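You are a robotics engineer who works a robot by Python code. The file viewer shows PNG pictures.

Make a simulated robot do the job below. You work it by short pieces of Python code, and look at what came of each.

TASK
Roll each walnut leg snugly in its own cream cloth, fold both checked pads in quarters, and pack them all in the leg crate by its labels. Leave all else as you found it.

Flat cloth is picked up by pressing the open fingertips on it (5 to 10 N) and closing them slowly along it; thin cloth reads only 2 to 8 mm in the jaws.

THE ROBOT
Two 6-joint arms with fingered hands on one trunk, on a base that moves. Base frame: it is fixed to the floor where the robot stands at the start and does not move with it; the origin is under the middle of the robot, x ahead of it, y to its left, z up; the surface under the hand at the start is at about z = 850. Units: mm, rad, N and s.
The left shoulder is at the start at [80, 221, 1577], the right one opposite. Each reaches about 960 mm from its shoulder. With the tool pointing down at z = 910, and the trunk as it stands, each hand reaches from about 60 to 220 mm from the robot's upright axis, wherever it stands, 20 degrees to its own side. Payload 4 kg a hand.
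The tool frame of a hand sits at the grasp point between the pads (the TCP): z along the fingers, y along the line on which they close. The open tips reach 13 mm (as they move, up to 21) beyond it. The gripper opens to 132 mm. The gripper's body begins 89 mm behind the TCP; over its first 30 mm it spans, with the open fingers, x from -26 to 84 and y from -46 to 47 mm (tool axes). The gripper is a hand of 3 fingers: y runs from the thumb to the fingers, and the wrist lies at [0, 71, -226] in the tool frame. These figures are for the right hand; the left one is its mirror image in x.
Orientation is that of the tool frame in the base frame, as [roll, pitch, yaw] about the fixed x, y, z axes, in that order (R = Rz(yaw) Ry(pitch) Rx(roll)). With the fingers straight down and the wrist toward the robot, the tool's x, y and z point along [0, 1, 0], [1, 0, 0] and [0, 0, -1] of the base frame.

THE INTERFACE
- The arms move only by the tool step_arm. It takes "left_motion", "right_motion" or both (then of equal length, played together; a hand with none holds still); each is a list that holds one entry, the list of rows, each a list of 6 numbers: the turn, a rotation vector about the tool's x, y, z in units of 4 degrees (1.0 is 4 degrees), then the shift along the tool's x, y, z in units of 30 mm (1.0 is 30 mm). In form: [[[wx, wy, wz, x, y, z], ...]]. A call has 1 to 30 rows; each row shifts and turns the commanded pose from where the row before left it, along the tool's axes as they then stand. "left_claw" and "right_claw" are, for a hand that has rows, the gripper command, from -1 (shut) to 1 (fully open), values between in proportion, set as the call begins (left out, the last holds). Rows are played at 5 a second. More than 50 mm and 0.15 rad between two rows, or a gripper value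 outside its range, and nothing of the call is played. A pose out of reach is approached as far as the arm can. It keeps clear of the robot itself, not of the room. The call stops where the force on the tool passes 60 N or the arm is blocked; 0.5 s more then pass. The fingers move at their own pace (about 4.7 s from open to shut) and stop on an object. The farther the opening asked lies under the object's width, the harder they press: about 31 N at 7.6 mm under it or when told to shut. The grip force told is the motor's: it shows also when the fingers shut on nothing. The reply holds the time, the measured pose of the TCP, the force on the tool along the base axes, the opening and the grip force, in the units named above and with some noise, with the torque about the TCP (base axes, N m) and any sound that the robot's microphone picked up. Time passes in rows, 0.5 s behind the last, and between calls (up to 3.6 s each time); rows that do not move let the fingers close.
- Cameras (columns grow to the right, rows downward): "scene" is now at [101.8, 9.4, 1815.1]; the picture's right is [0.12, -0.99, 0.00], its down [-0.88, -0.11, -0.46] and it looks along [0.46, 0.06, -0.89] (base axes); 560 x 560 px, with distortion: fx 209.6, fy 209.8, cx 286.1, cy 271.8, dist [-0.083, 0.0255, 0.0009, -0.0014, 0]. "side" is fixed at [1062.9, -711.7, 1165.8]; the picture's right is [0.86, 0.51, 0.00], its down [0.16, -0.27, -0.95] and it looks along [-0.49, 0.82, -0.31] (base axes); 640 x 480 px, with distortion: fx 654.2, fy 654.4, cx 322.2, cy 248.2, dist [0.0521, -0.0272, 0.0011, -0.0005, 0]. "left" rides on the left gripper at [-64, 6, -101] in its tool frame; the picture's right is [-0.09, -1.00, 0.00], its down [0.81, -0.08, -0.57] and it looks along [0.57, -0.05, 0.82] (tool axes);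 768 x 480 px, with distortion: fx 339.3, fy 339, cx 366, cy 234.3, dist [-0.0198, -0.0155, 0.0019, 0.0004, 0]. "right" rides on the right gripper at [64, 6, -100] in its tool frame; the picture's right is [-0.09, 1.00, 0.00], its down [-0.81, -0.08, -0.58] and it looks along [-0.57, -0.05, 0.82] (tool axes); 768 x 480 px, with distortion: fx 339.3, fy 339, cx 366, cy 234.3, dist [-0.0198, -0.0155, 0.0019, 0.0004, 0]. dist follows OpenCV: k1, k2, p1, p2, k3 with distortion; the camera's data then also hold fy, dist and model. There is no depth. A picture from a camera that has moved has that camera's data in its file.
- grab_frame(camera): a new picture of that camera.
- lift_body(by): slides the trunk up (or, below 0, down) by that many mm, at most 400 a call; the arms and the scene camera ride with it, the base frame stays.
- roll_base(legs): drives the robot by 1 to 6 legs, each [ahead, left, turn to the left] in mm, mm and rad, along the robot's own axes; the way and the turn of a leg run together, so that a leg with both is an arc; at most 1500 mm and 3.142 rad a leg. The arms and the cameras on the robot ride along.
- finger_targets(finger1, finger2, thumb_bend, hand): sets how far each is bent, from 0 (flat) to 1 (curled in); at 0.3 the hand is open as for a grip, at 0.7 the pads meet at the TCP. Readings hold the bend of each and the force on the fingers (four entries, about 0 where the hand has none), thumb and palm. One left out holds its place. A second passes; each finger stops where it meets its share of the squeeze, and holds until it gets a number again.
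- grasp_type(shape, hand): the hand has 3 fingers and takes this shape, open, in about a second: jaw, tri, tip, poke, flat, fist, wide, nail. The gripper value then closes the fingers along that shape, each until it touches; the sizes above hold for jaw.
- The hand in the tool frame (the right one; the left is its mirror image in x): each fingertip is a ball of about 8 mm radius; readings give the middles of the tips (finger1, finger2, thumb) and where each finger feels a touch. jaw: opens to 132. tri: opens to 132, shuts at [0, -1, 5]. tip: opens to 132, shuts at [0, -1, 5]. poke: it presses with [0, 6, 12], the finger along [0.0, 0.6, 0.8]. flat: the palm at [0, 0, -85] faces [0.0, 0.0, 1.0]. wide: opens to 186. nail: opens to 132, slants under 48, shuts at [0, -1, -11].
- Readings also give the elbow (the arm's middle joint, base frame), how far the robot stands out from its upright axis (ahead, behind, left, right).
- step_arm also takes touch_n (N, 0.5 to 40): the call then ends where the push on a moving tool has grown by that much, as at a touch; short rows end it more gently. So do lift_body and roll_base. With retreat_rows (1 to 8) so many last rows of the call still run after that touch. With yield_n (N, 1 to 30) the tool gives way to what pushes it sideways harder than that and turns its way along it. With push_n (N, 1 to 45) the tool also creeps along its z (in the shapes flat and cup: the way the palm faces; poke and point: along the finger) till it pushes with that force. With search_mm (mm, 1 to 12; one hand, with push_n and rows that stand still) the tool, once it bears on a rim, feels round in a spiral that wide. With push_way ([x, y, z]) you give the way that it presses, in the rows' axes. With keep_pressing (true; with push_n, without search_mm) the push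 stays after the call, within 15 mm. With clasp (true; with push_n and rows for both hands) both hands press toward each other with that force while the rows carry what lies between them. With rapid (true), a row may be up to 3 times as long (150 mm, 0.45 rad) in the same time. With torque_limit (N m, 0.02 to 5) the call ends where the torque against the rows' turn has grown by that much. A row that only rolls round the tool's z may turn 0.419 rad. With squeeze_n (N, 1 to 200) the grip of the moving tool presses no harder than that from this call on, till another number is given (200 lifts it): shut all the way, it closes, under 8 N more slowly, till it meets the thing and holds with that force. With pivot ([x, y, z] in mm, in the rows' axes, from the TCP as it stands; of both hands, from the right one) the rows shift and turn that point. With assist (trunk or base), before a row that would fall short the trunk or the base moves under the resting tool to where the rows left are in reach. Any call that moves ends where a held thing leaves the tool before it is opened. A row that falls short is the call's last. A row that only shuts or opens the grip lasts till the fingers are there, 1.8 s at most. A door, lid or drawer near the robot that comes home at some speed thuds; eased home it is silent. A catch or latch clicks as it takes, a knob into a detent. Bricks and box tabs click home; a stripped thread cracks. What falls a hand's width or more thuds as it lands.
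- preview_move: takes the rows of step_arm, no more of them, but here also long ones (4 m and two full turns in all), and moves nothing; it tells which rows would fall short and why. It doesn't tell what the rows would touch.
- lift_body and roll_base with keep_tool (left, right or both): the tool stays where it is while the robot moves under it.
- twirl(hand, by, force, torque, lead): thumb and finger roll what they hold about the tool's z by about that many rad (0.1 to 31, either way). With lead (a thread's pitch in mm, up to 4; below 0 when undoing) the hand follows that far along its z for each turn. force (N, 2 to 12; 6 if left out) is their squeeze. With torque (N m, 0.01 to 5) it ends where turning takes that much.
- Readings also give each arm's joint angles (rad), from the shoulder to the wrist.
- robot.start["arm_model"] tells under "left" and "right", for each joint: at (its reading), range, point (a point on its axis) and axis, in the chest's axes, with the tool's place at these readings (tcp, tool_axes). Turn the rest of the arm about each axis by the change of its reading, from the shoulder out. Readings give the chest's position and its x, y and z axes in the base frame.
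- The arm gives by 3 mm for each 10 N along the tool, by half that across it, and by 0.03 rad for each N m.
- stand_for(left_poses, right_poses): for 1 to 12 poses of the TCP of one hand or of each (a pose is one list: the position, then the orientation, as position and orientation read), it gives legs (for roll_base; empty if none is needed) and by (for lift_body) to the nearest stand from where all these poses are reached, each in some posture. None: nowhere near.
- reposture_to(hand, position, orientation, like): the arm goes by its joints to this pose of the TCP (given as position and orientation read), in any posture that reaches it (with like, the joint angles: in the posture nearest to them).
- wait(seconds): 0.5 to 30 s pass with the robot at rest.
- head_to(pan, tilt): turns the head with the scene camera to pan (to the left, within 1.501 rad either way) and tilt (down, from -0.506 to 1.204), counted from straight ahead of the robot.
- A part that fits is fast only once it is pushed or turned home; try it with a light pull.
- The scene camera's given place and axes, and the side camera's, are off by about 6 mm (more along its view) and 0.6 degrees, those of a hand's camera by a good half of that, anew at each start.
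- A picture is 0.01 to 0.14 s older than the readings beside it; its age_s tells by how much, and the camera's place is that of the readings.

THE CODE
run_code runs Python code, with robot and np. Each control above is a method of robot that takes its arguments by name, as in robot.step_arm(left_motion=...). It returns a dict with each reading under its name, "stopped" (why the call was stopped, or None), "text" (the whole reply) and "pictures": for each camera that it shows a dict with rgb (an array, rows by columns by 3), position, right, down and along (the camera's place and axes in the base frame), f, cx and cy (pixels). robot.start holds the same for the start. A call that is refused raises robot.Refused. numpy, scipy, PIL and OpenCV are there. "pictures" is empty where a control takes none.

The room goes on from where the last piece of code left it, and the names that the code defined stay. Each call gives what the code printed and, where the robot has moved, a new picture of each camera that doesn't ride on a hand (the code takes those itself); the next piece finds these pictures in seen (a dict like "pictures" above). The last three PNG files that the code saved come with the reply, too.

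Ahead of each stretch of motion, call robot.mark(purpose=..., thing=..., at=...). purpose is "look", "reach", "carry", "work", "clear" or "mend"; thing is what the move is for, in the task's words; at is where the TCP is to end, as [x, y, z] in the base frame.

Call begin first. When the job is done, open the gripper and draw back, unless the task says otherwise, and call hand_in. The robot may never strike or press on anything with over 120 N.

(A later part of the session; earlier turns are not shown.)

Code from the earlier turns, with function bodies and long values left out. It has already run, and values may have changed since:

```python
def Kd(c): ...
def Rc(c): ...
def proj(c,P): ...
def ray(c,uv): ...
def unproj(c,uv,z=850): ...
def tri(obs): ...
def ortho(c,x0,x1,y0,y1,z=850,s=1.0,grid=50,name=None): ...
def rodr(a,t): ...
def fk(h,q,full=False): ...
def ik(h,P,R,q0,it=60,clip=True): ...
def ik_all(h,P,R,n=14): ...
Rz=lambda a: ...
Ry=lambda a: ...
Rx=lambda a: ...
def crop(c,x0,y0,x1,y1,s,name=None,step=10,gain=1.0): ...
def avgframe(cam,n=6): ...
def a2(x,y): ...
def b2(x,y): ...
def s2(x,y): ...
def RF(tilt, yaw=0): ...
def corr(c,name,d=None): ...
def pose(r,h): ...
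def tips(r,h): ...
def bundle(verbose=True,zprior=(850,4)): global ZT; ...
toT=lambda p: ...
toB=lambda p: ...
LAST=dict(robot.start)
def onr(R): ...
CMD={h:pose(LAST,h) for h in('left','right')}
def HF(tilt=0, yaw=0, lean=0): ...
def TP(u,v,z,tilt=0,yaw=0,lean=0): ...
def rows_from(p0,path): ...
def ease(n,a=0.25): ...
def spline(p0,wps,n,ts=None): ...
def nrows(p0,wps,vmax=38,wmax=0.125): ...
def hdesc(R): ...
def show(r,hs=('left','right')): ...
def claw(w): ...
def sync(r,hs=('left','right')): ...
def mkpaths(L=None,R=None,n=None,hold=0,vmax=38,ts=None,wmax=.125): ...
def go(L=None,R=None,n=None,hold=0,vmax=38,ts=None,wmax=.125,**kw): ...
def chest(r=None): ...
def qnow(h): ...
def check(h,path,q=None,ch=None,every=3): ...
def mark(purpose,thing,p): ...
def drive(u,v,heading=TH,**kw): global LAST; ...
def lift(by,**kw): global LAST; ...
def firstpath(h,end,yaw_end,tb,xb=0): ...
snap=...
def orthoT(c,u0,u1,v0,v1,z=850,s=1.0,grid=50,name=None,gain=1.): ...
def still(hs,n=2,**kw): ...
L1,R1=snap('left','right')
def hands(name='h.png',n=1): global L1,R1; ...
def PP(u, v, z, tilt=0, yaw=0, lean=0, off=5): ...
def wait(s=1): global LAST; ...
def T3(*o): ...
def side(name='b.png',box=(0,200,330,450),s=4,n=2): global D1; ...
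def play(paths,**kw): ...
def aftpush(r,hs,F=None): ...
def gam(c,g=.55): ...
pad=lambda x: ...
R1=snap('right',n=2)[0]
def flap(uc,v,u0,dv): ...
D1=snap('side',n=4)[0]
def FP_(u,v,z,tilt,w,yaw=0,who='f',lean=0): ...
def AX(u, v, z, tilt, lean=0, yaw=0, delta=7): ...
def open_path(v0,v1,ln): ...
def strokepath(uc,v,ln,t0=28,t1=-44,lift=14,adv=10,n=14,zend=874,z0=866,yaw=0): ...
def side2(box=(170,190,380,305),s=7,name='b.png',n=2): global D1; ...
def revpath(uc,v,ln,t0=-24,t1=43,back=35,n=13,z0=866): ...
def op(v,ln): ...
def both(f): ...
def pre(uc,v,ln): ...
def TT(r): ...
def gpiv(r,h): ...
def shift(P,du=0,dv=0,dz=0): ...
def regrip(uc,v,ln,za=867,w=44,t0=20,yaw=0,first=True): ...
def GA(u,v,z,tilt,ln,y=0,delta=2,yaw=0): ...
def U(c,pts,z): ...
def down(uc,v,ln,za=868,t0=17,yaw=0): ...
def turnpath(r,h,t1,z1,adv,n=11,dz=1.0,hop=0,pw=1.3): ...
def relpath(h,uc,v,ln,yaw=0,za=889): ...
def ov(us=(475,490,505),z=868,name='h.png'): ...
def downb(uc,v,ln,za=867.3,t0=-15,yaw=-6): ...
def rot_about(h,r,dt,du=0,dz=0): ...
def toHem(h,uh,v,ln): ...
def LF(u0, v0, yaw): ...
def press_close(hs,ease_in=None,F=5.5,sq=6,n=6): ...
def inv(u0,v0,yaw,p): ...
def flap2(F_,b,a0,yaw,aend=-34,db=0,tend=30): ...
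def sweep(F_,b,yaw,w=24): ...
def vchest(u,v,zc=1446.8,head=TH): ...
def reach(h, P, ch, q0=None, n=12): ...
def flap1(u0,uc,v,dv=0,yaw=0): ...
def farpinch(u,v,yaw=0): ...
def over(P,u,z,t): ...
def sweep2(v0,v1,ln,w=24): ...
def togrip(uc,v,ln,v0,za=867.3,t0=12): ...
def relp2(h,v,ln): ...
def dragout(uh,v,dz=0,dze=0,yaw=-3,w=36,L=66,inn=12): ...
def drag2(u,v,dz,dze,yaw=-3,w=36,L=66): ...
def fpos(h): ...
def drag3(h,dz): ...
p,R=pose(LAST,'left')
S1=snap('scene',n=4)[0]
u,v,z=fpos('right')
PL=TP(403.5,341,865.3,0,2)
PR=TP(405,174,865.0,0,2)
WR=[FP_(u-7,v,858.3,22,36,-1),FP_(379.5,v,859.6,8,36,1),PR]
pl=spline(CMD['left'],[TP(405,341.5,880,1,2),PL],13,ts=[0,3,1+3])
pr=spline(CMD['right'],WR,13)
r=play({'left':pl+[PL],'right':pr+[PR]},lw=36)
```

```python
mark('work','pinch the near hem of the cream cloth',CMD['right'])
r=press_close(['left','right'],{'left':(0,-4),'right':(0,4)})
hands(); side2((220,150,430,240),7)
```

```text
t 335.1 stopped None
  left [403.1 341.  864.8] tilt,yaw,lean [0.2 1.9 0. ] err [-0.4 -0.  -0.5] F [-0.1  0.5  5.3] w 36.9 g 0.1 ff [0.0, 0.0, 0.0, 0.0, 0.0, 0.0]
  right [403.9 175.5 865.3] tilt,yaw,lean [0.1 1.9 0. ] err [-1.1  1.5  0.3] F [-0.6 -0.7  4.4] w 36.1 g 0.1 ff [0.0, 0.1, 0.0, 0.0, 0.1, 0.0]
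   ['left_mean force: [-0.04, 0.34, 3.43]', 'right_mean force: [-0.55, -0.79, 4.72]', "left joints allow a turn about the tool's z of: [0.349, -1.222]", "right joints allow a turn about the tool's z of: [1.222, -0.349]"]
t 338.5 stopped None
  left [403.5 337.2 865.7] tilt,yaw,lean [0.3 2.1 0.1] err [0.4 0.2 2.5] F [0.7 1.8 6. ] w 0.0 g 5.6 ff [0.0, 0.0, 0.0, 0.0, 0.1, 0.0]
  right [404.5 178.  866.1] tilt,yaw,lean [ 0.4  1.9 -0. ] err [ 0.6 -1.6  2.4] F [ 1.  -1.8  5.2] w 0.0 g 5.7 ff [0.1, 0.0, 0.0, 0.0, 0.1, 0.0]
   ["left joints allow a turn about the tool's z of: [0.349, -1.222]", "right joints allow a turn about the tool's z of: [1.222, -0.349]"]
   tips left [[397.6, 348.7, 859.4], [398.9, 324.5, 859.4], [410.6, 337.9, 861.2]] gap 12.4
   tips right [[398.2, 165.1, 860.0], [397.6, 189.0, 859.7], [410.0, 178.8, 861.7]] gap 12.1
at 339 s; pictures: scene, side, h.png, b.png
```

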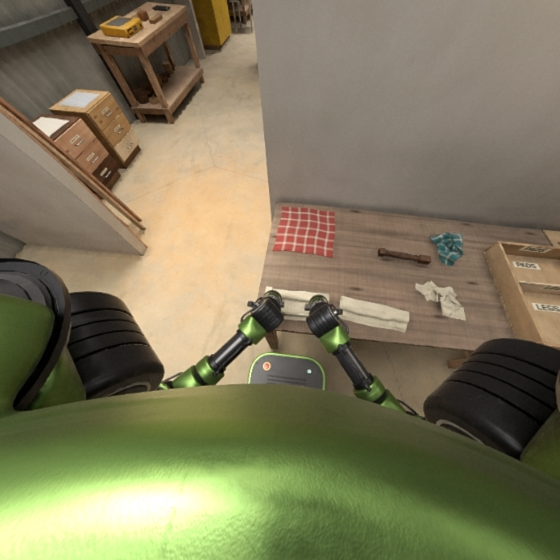

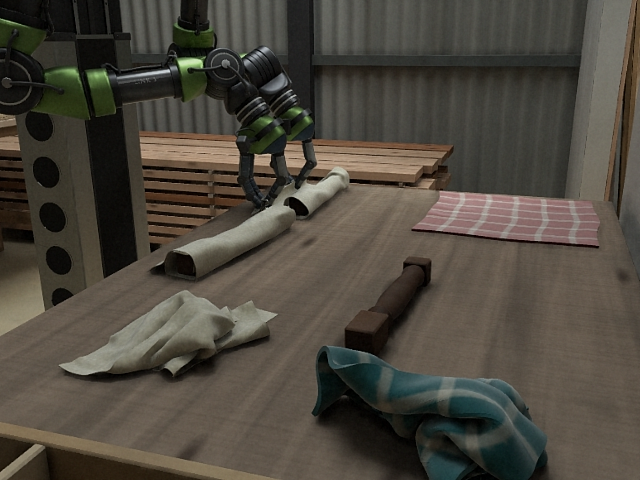

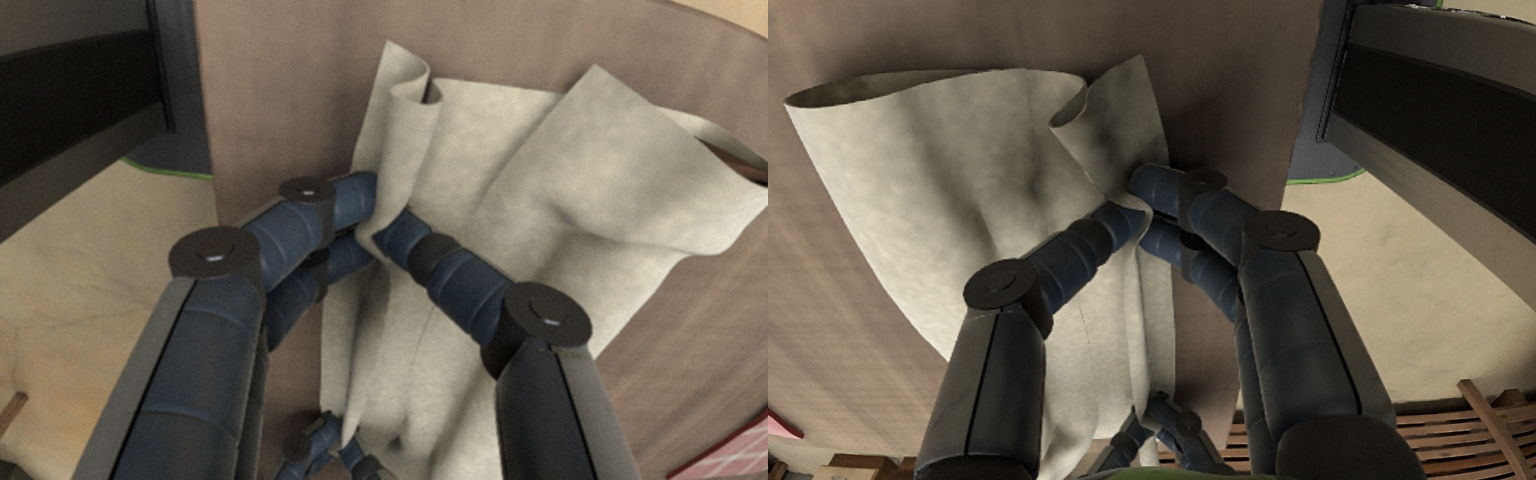

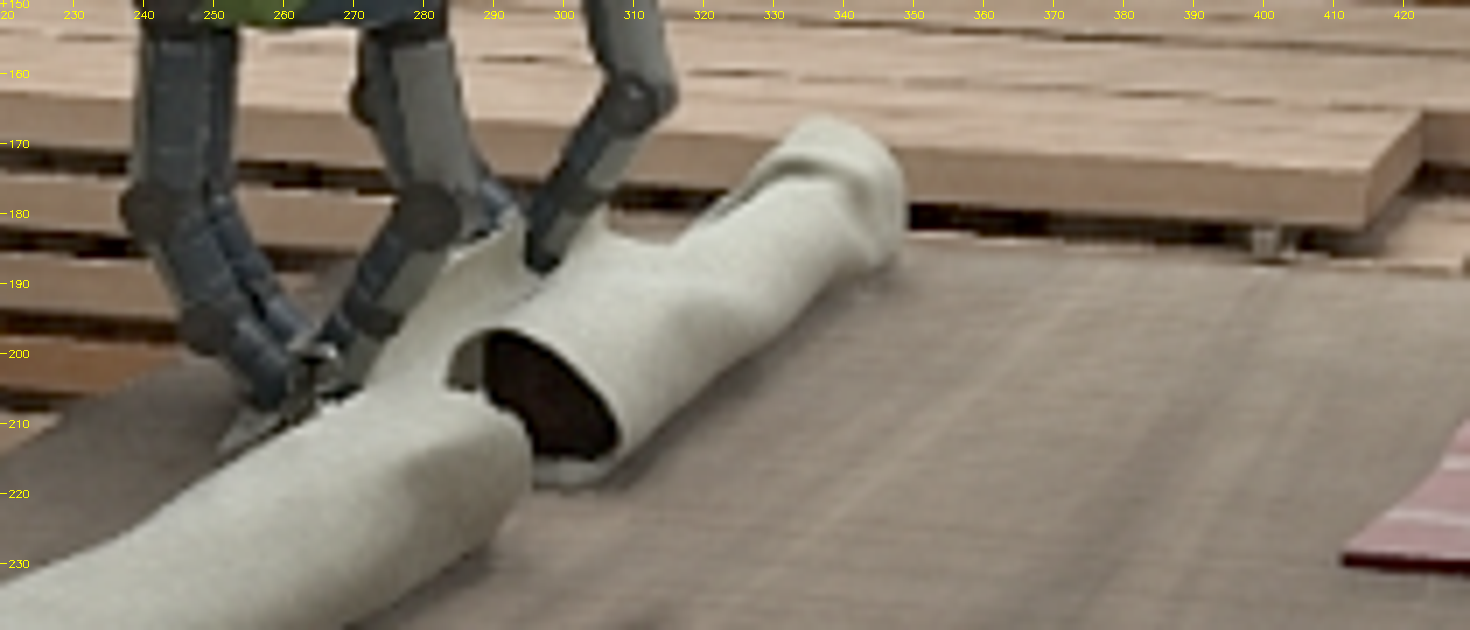

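```python
def raise_(v,dv): return [PP(406,v,869,-1,2),PP(420,v+dv*.5,893,-5,1),PP(447,v+dv,915,-10,0),PP(461,v+dv,931,-13,0),PP(477,v+dv,941,-16,0)]
WL,WR=raise_(337,-1),raise_(179,1)
mark('work','roll the walnut leg in its cloth',WR[-1])
r=go(L=WL,R=WR,n=15); TT(r)
hands(); side2((220,140,430,240),7)
```

```text
t 342.8 stopped None
  left [478.  335.1 945.2] tilt,yaw,lean [-15.9  -0.    0.1] err [-0.3 -0.9 -0.6] F [ 0.5 -0.7  0.5] w 0.0 g 5.9 ff [0.1, 0.1, 0.0, 0.0, 0.0, 0.0]
  right [478.6 181.5 945.8] tilt,yaw,lean [-15.7   0.1  -0. ] err [ 0.2  1.5 -0. ] F [-0.6 -0.4  0.2] w 0.0 g 6.5 ff [0.0, 0.0, 0.0, 0.1, 0.0, 0.1]
   ["left joints allow a turn about the tool's z of: [0.175, -0.873]", "right joints allow a turn about the tool's z of: [0.873, -0.175]"]
   tips left [[471.0, 346.8, 940.7], [471.4, 322.5, 940.9], [483.6, 335.5, 938.9]] gap 12.4
   tips right [[470.5, 168.8, 941.7], [470.6, 192.7, 941.4], [482.7, 182.2, 940.1]] gap 12.1
at 343 s; pictures: scene, side, h.png, b.png
```

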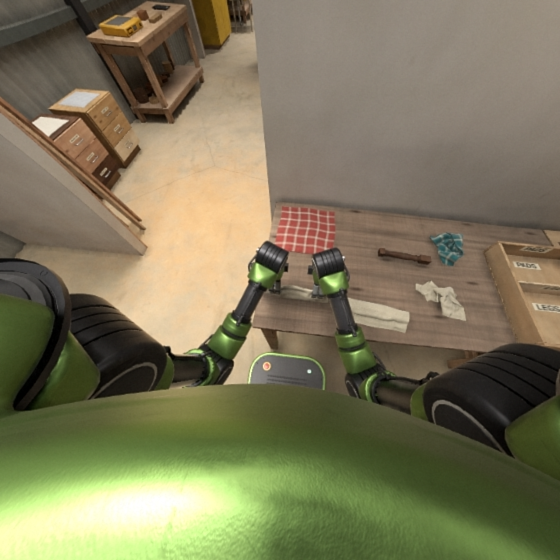

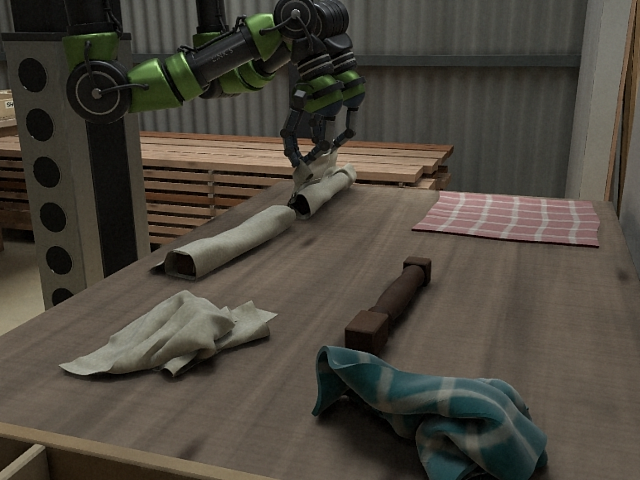

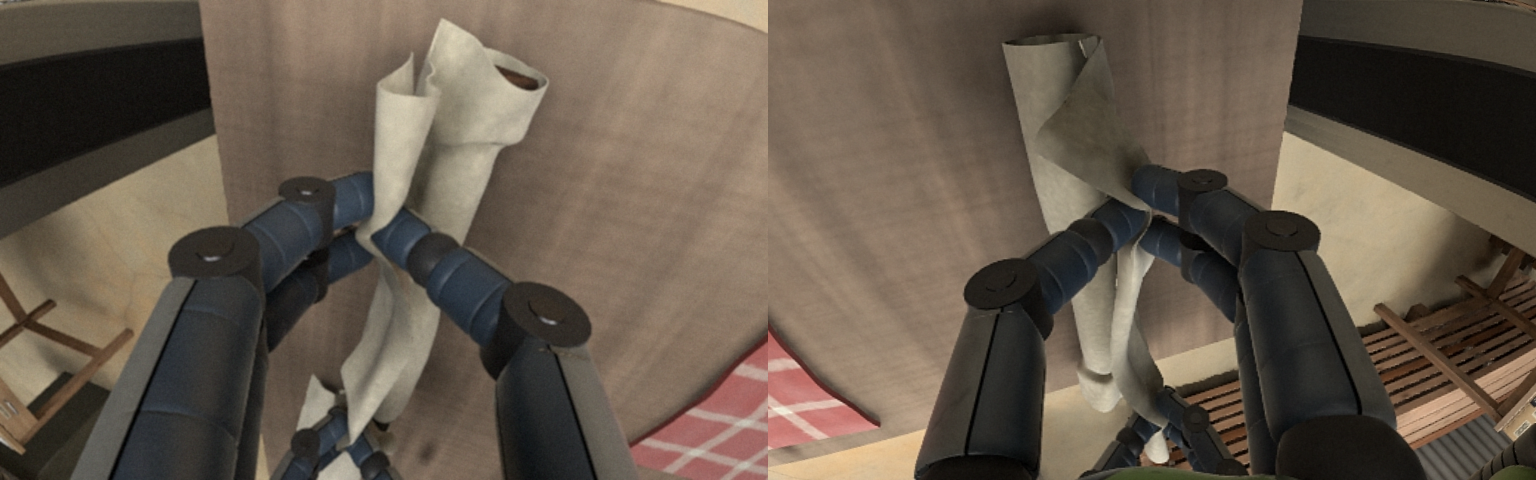

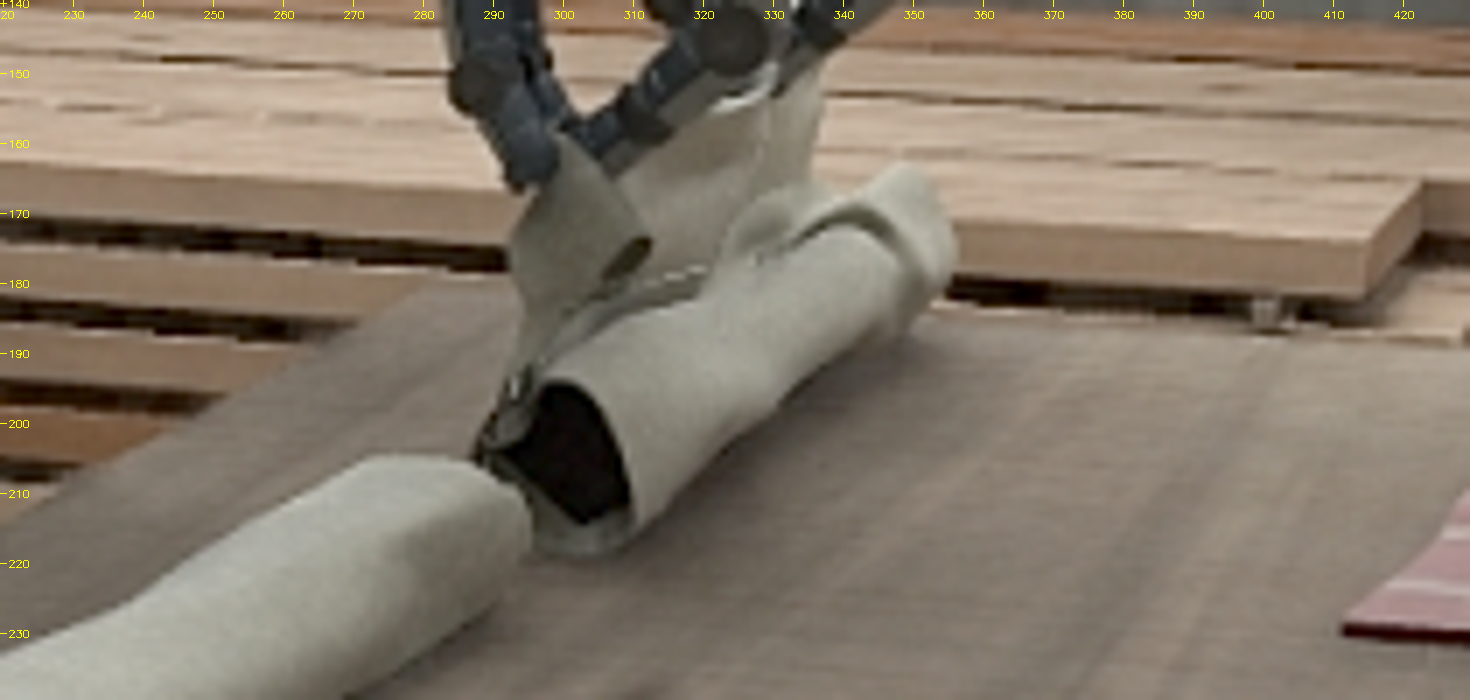

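```python
def lay(v,du=0): return [PP(497+du*.5,v,944,-19),PP(521+du,v,928,-23),PP(536+du,v,910,-27),PP(543+du,v,897,-30)]
WL,WR=lay(336),lay(180)
r=go(L=WL,R=WR,n=11); TT(r)
hands(); side2((240,140,450,240),7)
```

```text
t 345.5 stopped None
  left [545.5 335.3 901.6] tilt,yaw,lean [-29.8  -0.1  -0. ] err [-0.  -0.7  0.3] F [ 1.  -1.5  1. ] w 0.0 g 5.7 ff [0.1, 0.0, 0.1, 0.0, 0.0, 0.0]
  right [545.6 181.2 901.4] tilt,yaw,lean [-29.8   0.2  -0.1] err [0.1 1.2 0.1] F [ 0.1 -0.2  0.5] w 0.0 g 6.2 ff [0.0, 0.1, 0.0, 0.0, 0.0, 0.1]
   ["left joints allow a turn about the tool's z of: [0.175, -1.047]", "right joints allow a turn about the tool's z of: [1.047, -0.175]"]
   tips left [[537.6, 347.0, 898.9], [538.0, 322.7, 899.1], [549.4, 335.7, 894.2]] gap 12.4
   tips right [[536.8, 168.6, 899.4], [536.7, 192.5, 899.1], [548.2, 181.9, 894.8]] gap 12.1
at 346 s; pictures: scene, side, h.png, b.png
```

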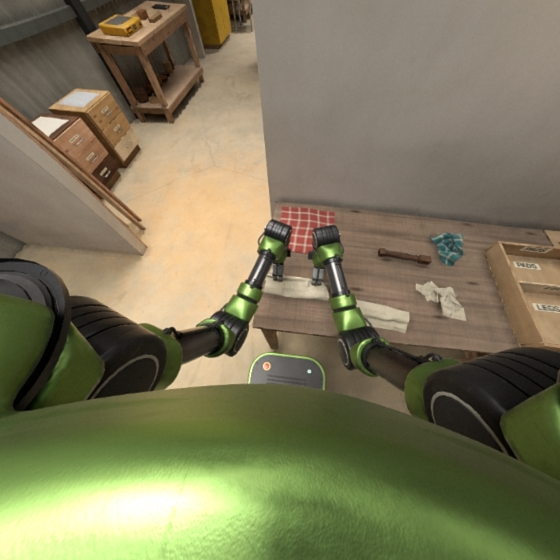

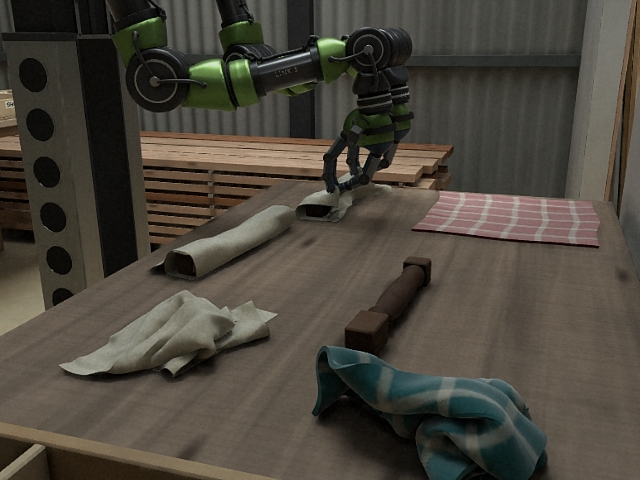

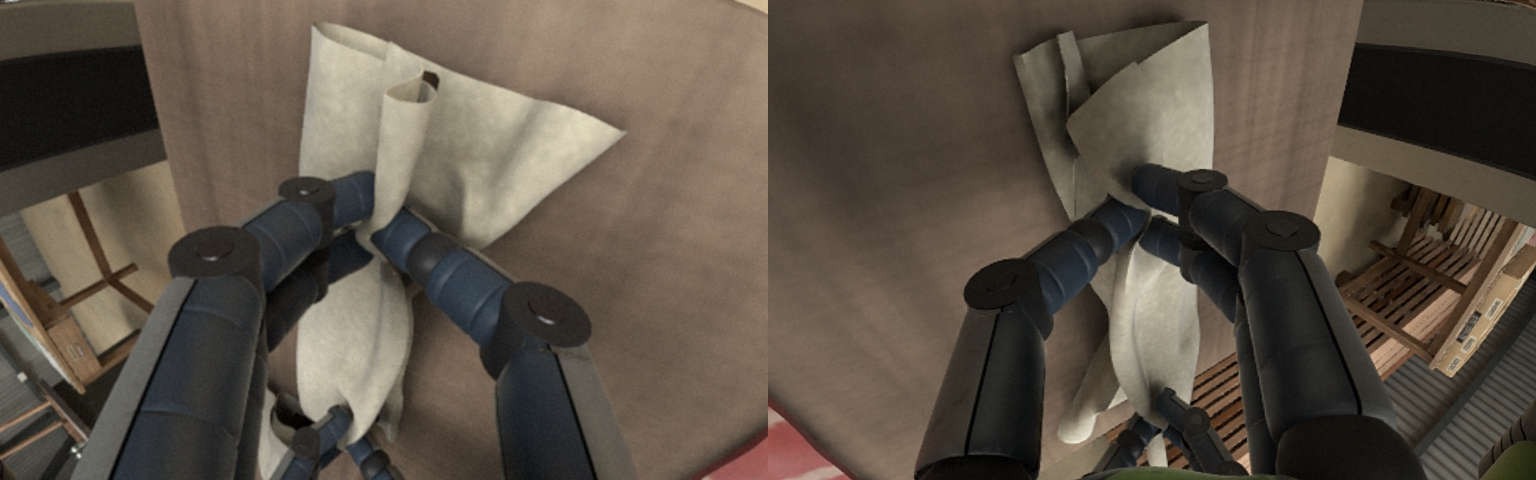

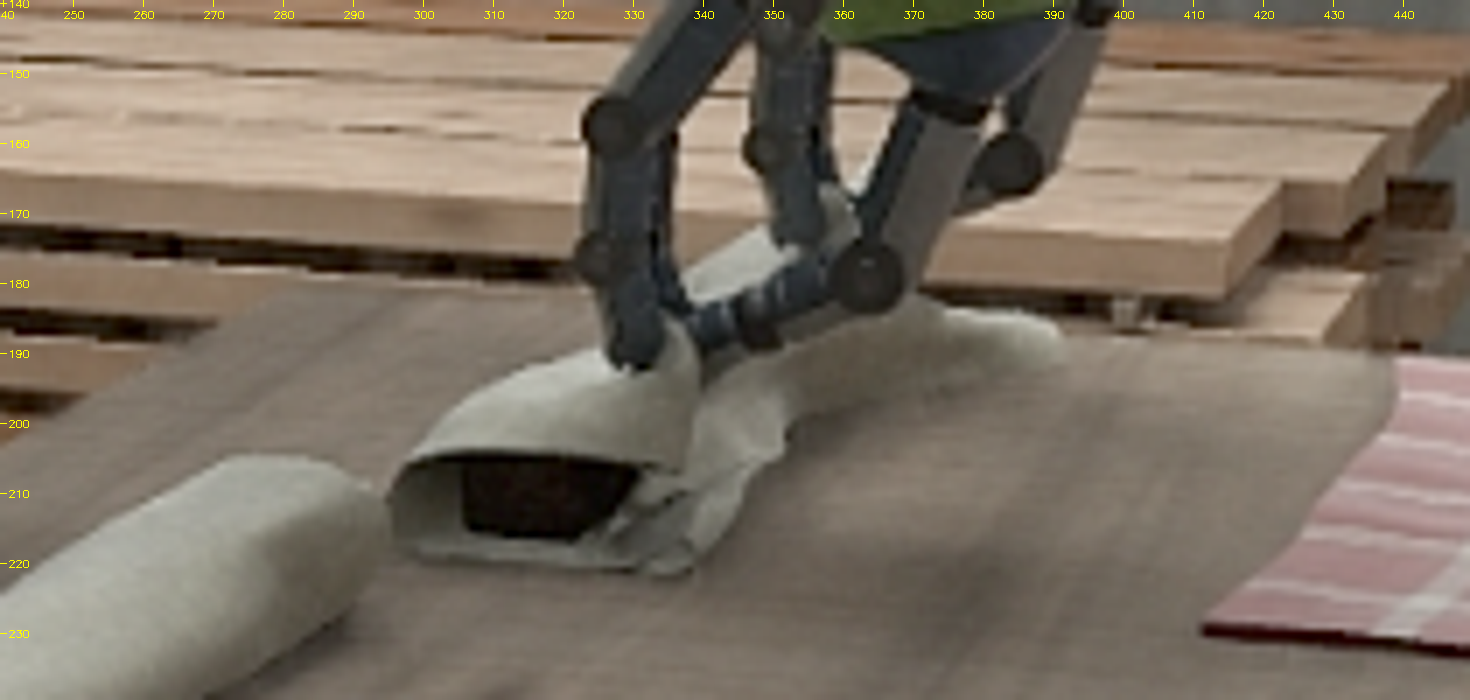

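```python
print('leg',U(D1,[(307,215.5),(322,216.5)],852))
r=go(L=PP(552,336,893,-32),R=PP(552,180,893,-32),n=3,hold=1)
r=still(['left','right'],3,lw=22,rw=22)
hands(n=2); side2((240,140,450,240),7)
```

```text
leg [[501.5, 141.9, 852.0], [529.4, 142.9, 852.0]]
t 346.7 stopped None
  left [554.2 335.1 897.4] tilt,yaw,lean [-32.   -0.    0.3] err [-0.4 -0.9  0.2] F [ 1.2 -1.   1.5] w 0.0 g 5.9 ff [0.0, 0.0, 0.1, 0.0, 0.1, 0.0]
  right [554.3 181.2 897. ] tilt,yaw,lean [-31.8   0.1   0.2] err [-0.4  1.2 -0.2] F [ 0.3 -0.7  0.5] w 0.0 g 5.7 ff [0.0, 0.1, 0.1, 0.1, 0.0, 0.0]
   ["left joints allow a turn about the tool's z of: [0.175, -1.047]", "right joints allow a turn about the tool's z of: [1.047, -0.175]"]
t 348.1 stopped None
  left [554.5 335.  896.9] tilt,yaw,lean [-32.   -0.1   0.2] err [-0.1 -1.  -0.3] F [ 1.2 -0.9  1.2] w 22.4 g 0.1 ff [0.1, 0.0, 0.0, 0.0, 0.1, 0.0]
  right [554.5 181.2 897.4] tilt,yaw,lean [-31.8   0.1   0.2] err [-0.2  1.2  0.2] F [ 0.3 -0.9  0.4] w 22.1 g 0.1 ff [0.0, 0.0, 0.0, 0.1, 0.0, 0.1]
   ['left_mean force: [1.44, -0.7, 1.27]', 'right_mean force: [0.59, -0.65, 0.28]', "left joints allow a turn about the tool's z of: [0.175, -1.047]", "right joints allow a turn about the tool's z of: [1.047, -0.175]"]
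at 348 s; pictures: scene, side, h.png, b.png
```

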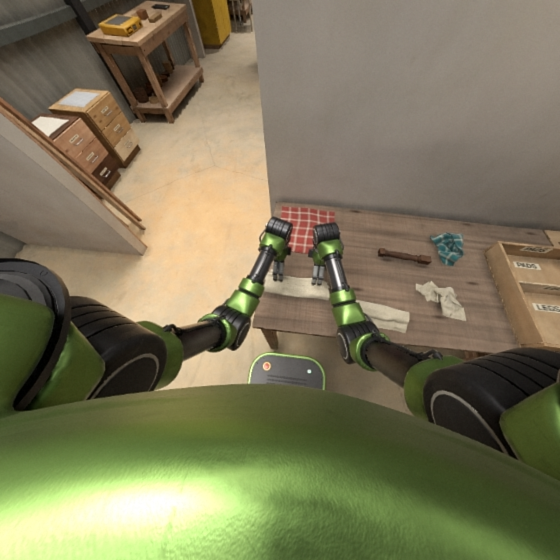

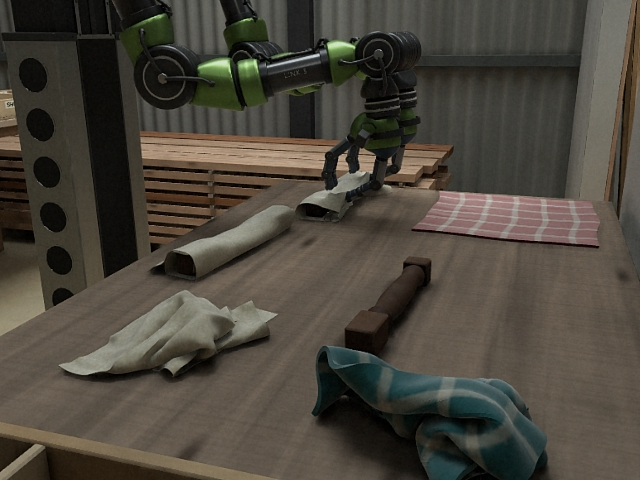

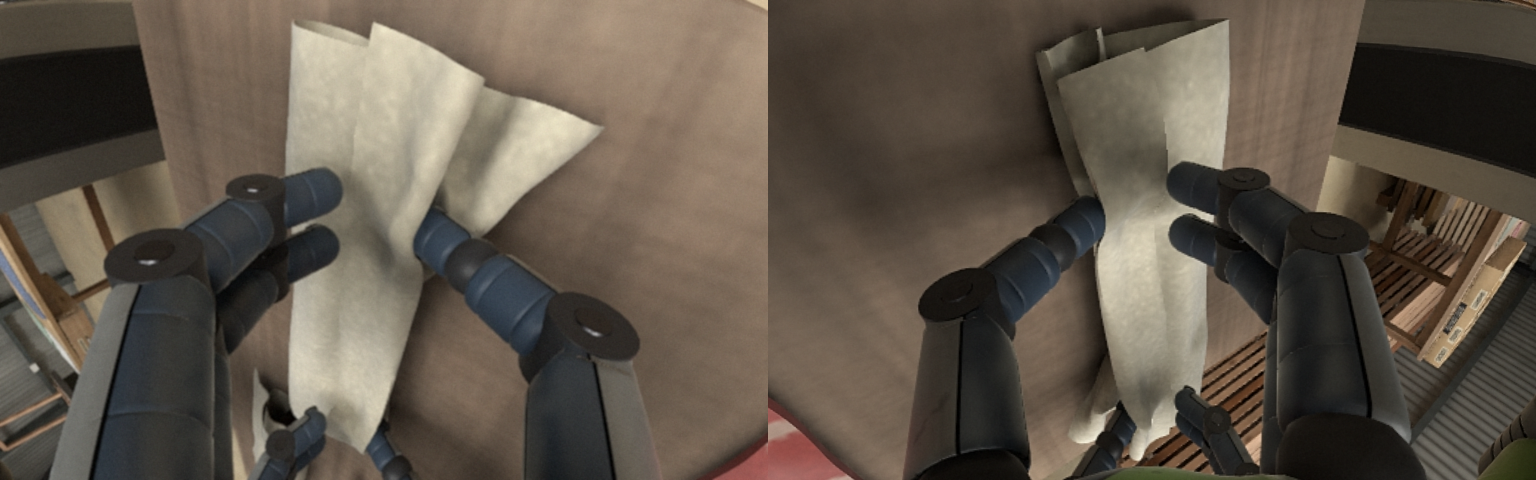

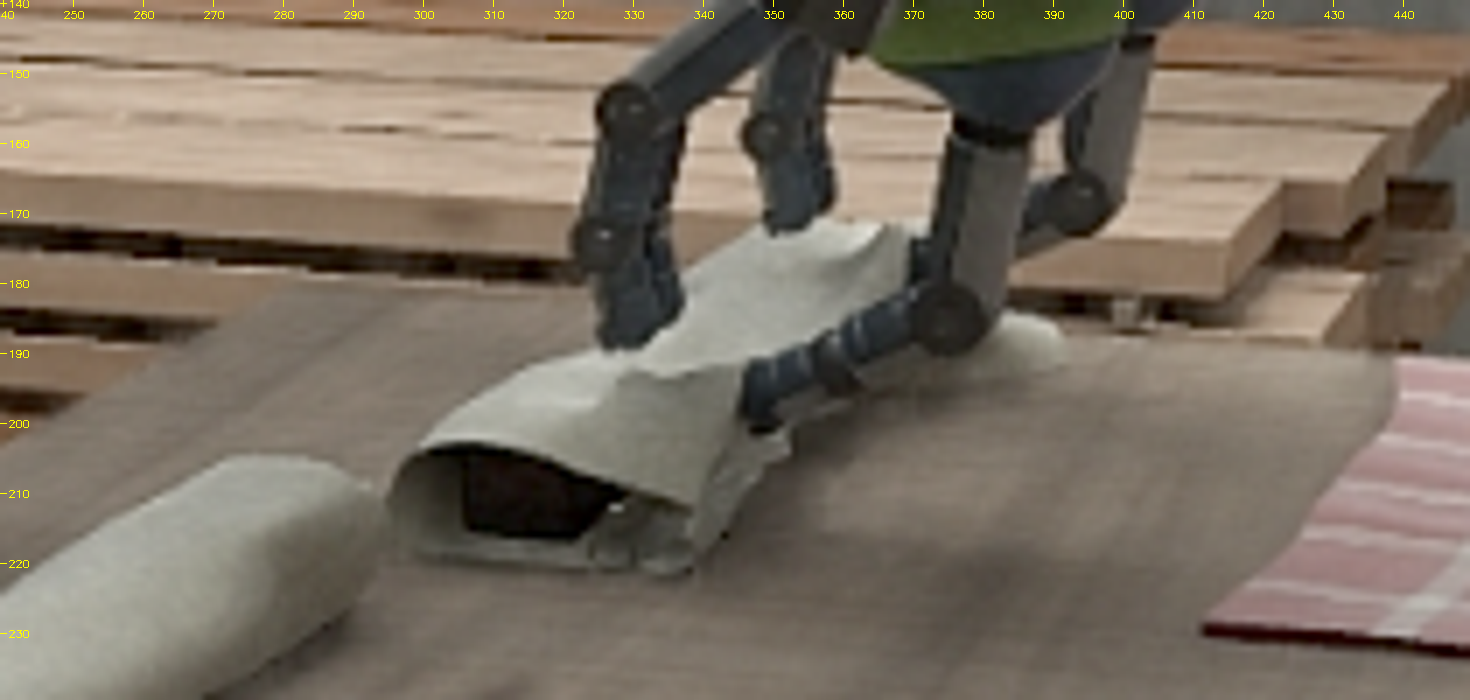

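```python
def sweep3(v0,v1,ln,w=22):
    pts=[(540,892,-28,.3),(553,880.5,-18,1),(567,872.5,-9,1),(584,871,-5,1),(586,893,-5,1)]
    return [FP_(u,v0+(v1-v0)*k,z,t,w,0,who='f',lean=ln*k) for u,z,t,k in pts]
WL=sweep3(336,336,0); WR=sweep3(180,186,0)
mark('work','smooth the hem of the cream cloth down',WR[-1])
P=mkpaths(WL,WR,n=13)
for h in P: check(h,P[h],every=20)
r=play(P); TT(r)
hands(n=2); side2((240,140,450,240),7)
```

```text
left 0 [-0.3   0.26  1.51 -0.04 -1.62 -2.85]  dq 0.02
left 12 [-0.34  0.11  1.71 -0.2  -1.24 -2.79]  dq 0.02
right 0 [-0.31  0.27  1.5  -0.05 -1.62 -2.84]  dq 0.02
right 12 [-0.37  0.13  1.69 -0.22 -1.25 -2.77]  dq 0.02
t 351.3 stopped None
  left [604.9 335.3 895.2] tilt,yaw,lean [-4.9 -0.1 -0. ] err [-0.4 -0.7 -0.6] F [ 0.5 -0.1  0. ] w 22.4 g 0.0 ff [0.1, 0.0, 0.1, 0.0, 0.0, 0.0]
  right [605.5 186.9 895.7] tilt,yaw,lean [-5.1  0.2 -0.1] err [ 0.2  0.9 -0.1] F [-0.1 -1.   0.1] w 22.1 g 0.1 ff [0.1, 0.0, 0.0, 0.1, 0.0, 0.0]
   ["left joints allow a turn about the tool's z of: [0.175, -1.396]", "right joints allow a turn about the tool's z of: [1.396, -0.175]"]
   tips left [[585.5, 347.8, 892.2], [585.4, 323.5, 891.9], [624.6, 335.3, 889.3]] gap 39.2
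   tips right [[585.5, 175.4, 892.5], [585.8, 199.1, 892.7], [625.2, 187.1, 890.3]] gap 39.6
at 351 s; pictures: scene, side, h.png, b.png
```

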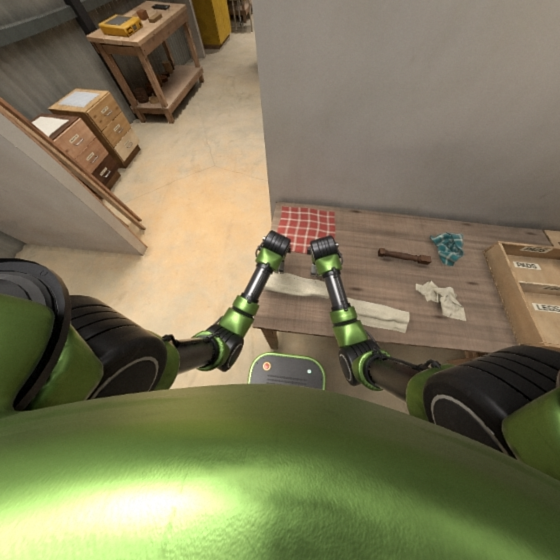

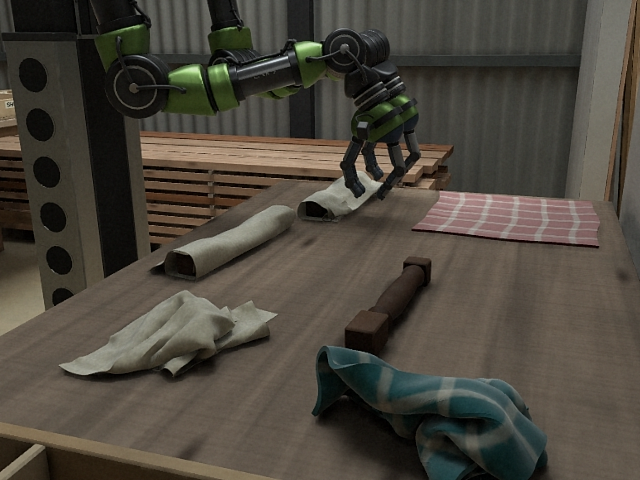

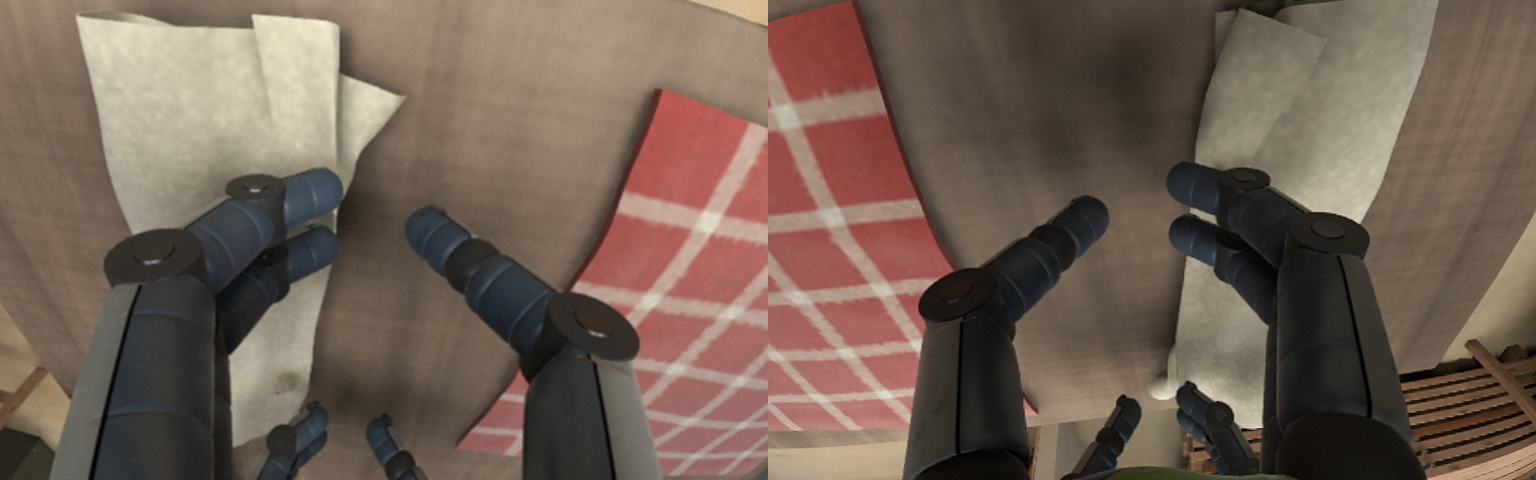

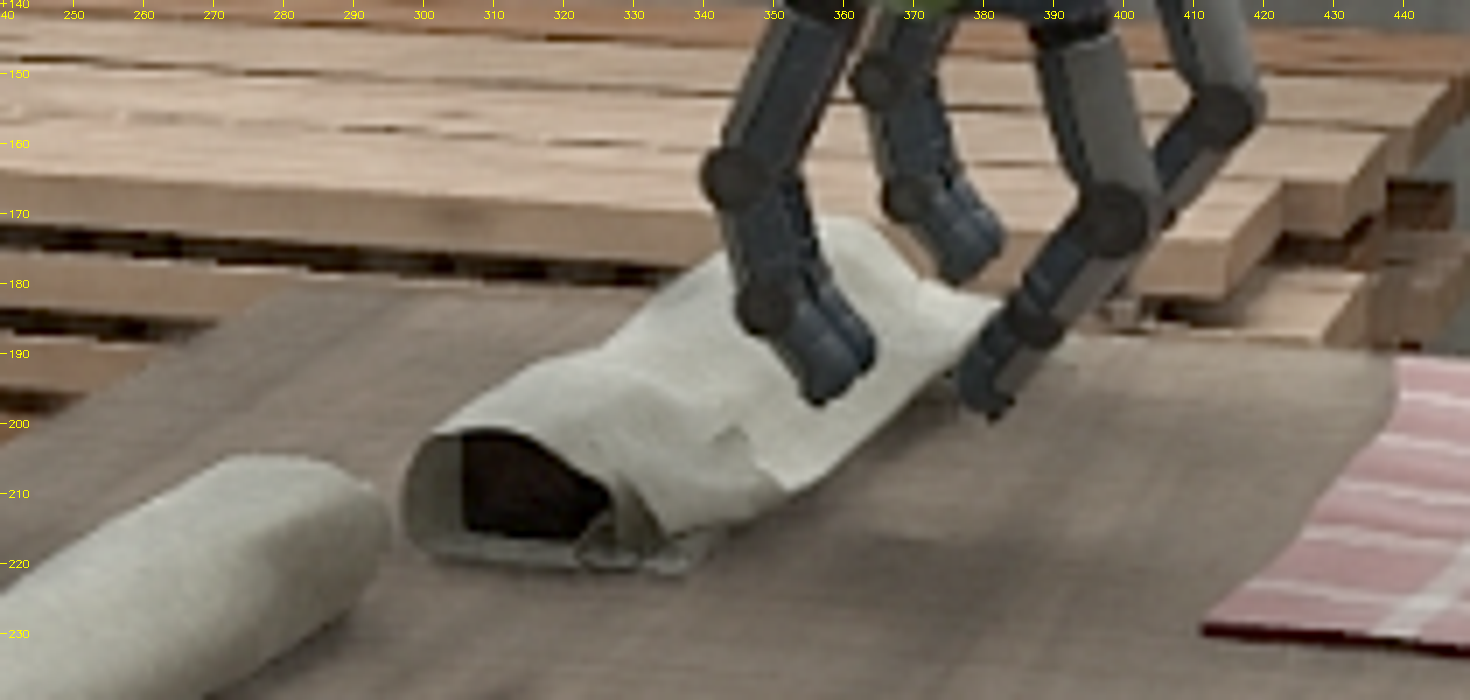

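```python
vL,vR=331,219
def hov(uc,v,ln,v0): return [TP(585,(v+v0)/2,912,-6,0,ln*.6),GA(uc+6,v,900,-8,ln,0)]
mark('reach','walnut leg in its cream cloth',GA(516,vR,867,-10,6))
r=go(L=hov(520,vL,-6,336),R=hov(517,vR,6,186),n=8,lw=44,rw=44); TT(r)
hands(n=2); ov((500,517,534),872); side2((240,140,450,240),7)
S1=snap('scene',n=4)[0]; orthoT(gam(S1,1.5),440,660,80,430,872,3.5,20,'o.png',1.0)
```

```text
t 353.6 stopped None
  left [527.2 331.  906.4] tilt,yaw,lean [-8.1 -0.3 -6. ] err [ 0.2 -0.7 -0.5] F [ 0.7 -0.3  0.3] w 43.7 g 0.1 ff [0.0, 0.0, 0.1, 0.0, 0.0, 0.1]
  right [524.4 219.3 907.3] tilt,yaw,lean [-8.1 -0.1  6. ] err [0.4 1.  0.4] F [ 0.5 -0.4  0.5] w 43.7 g 0.1 ff [0.1, 0.0, 0.0, 0.0, 0.0, 0.0]
   ["left joints allow a turn about the tool's z of: [0.175, -1.222]", "right joints allow a turn about the tool's z of: [1.222, -0.175]"]
   tips left [[497.1, 343.0, 903.9], [496.9, 319.1, 907.3], [557.8, 329.4, 898.3]] gap 61.2
   tips right [[493.8, 207.7, 905.3], [494.1, 231.4, 907.8], [554.6, 220.2, 898.6]] gap 61.1
at 354 s; pictures: scene, side, h.png, b.png, o.png
```

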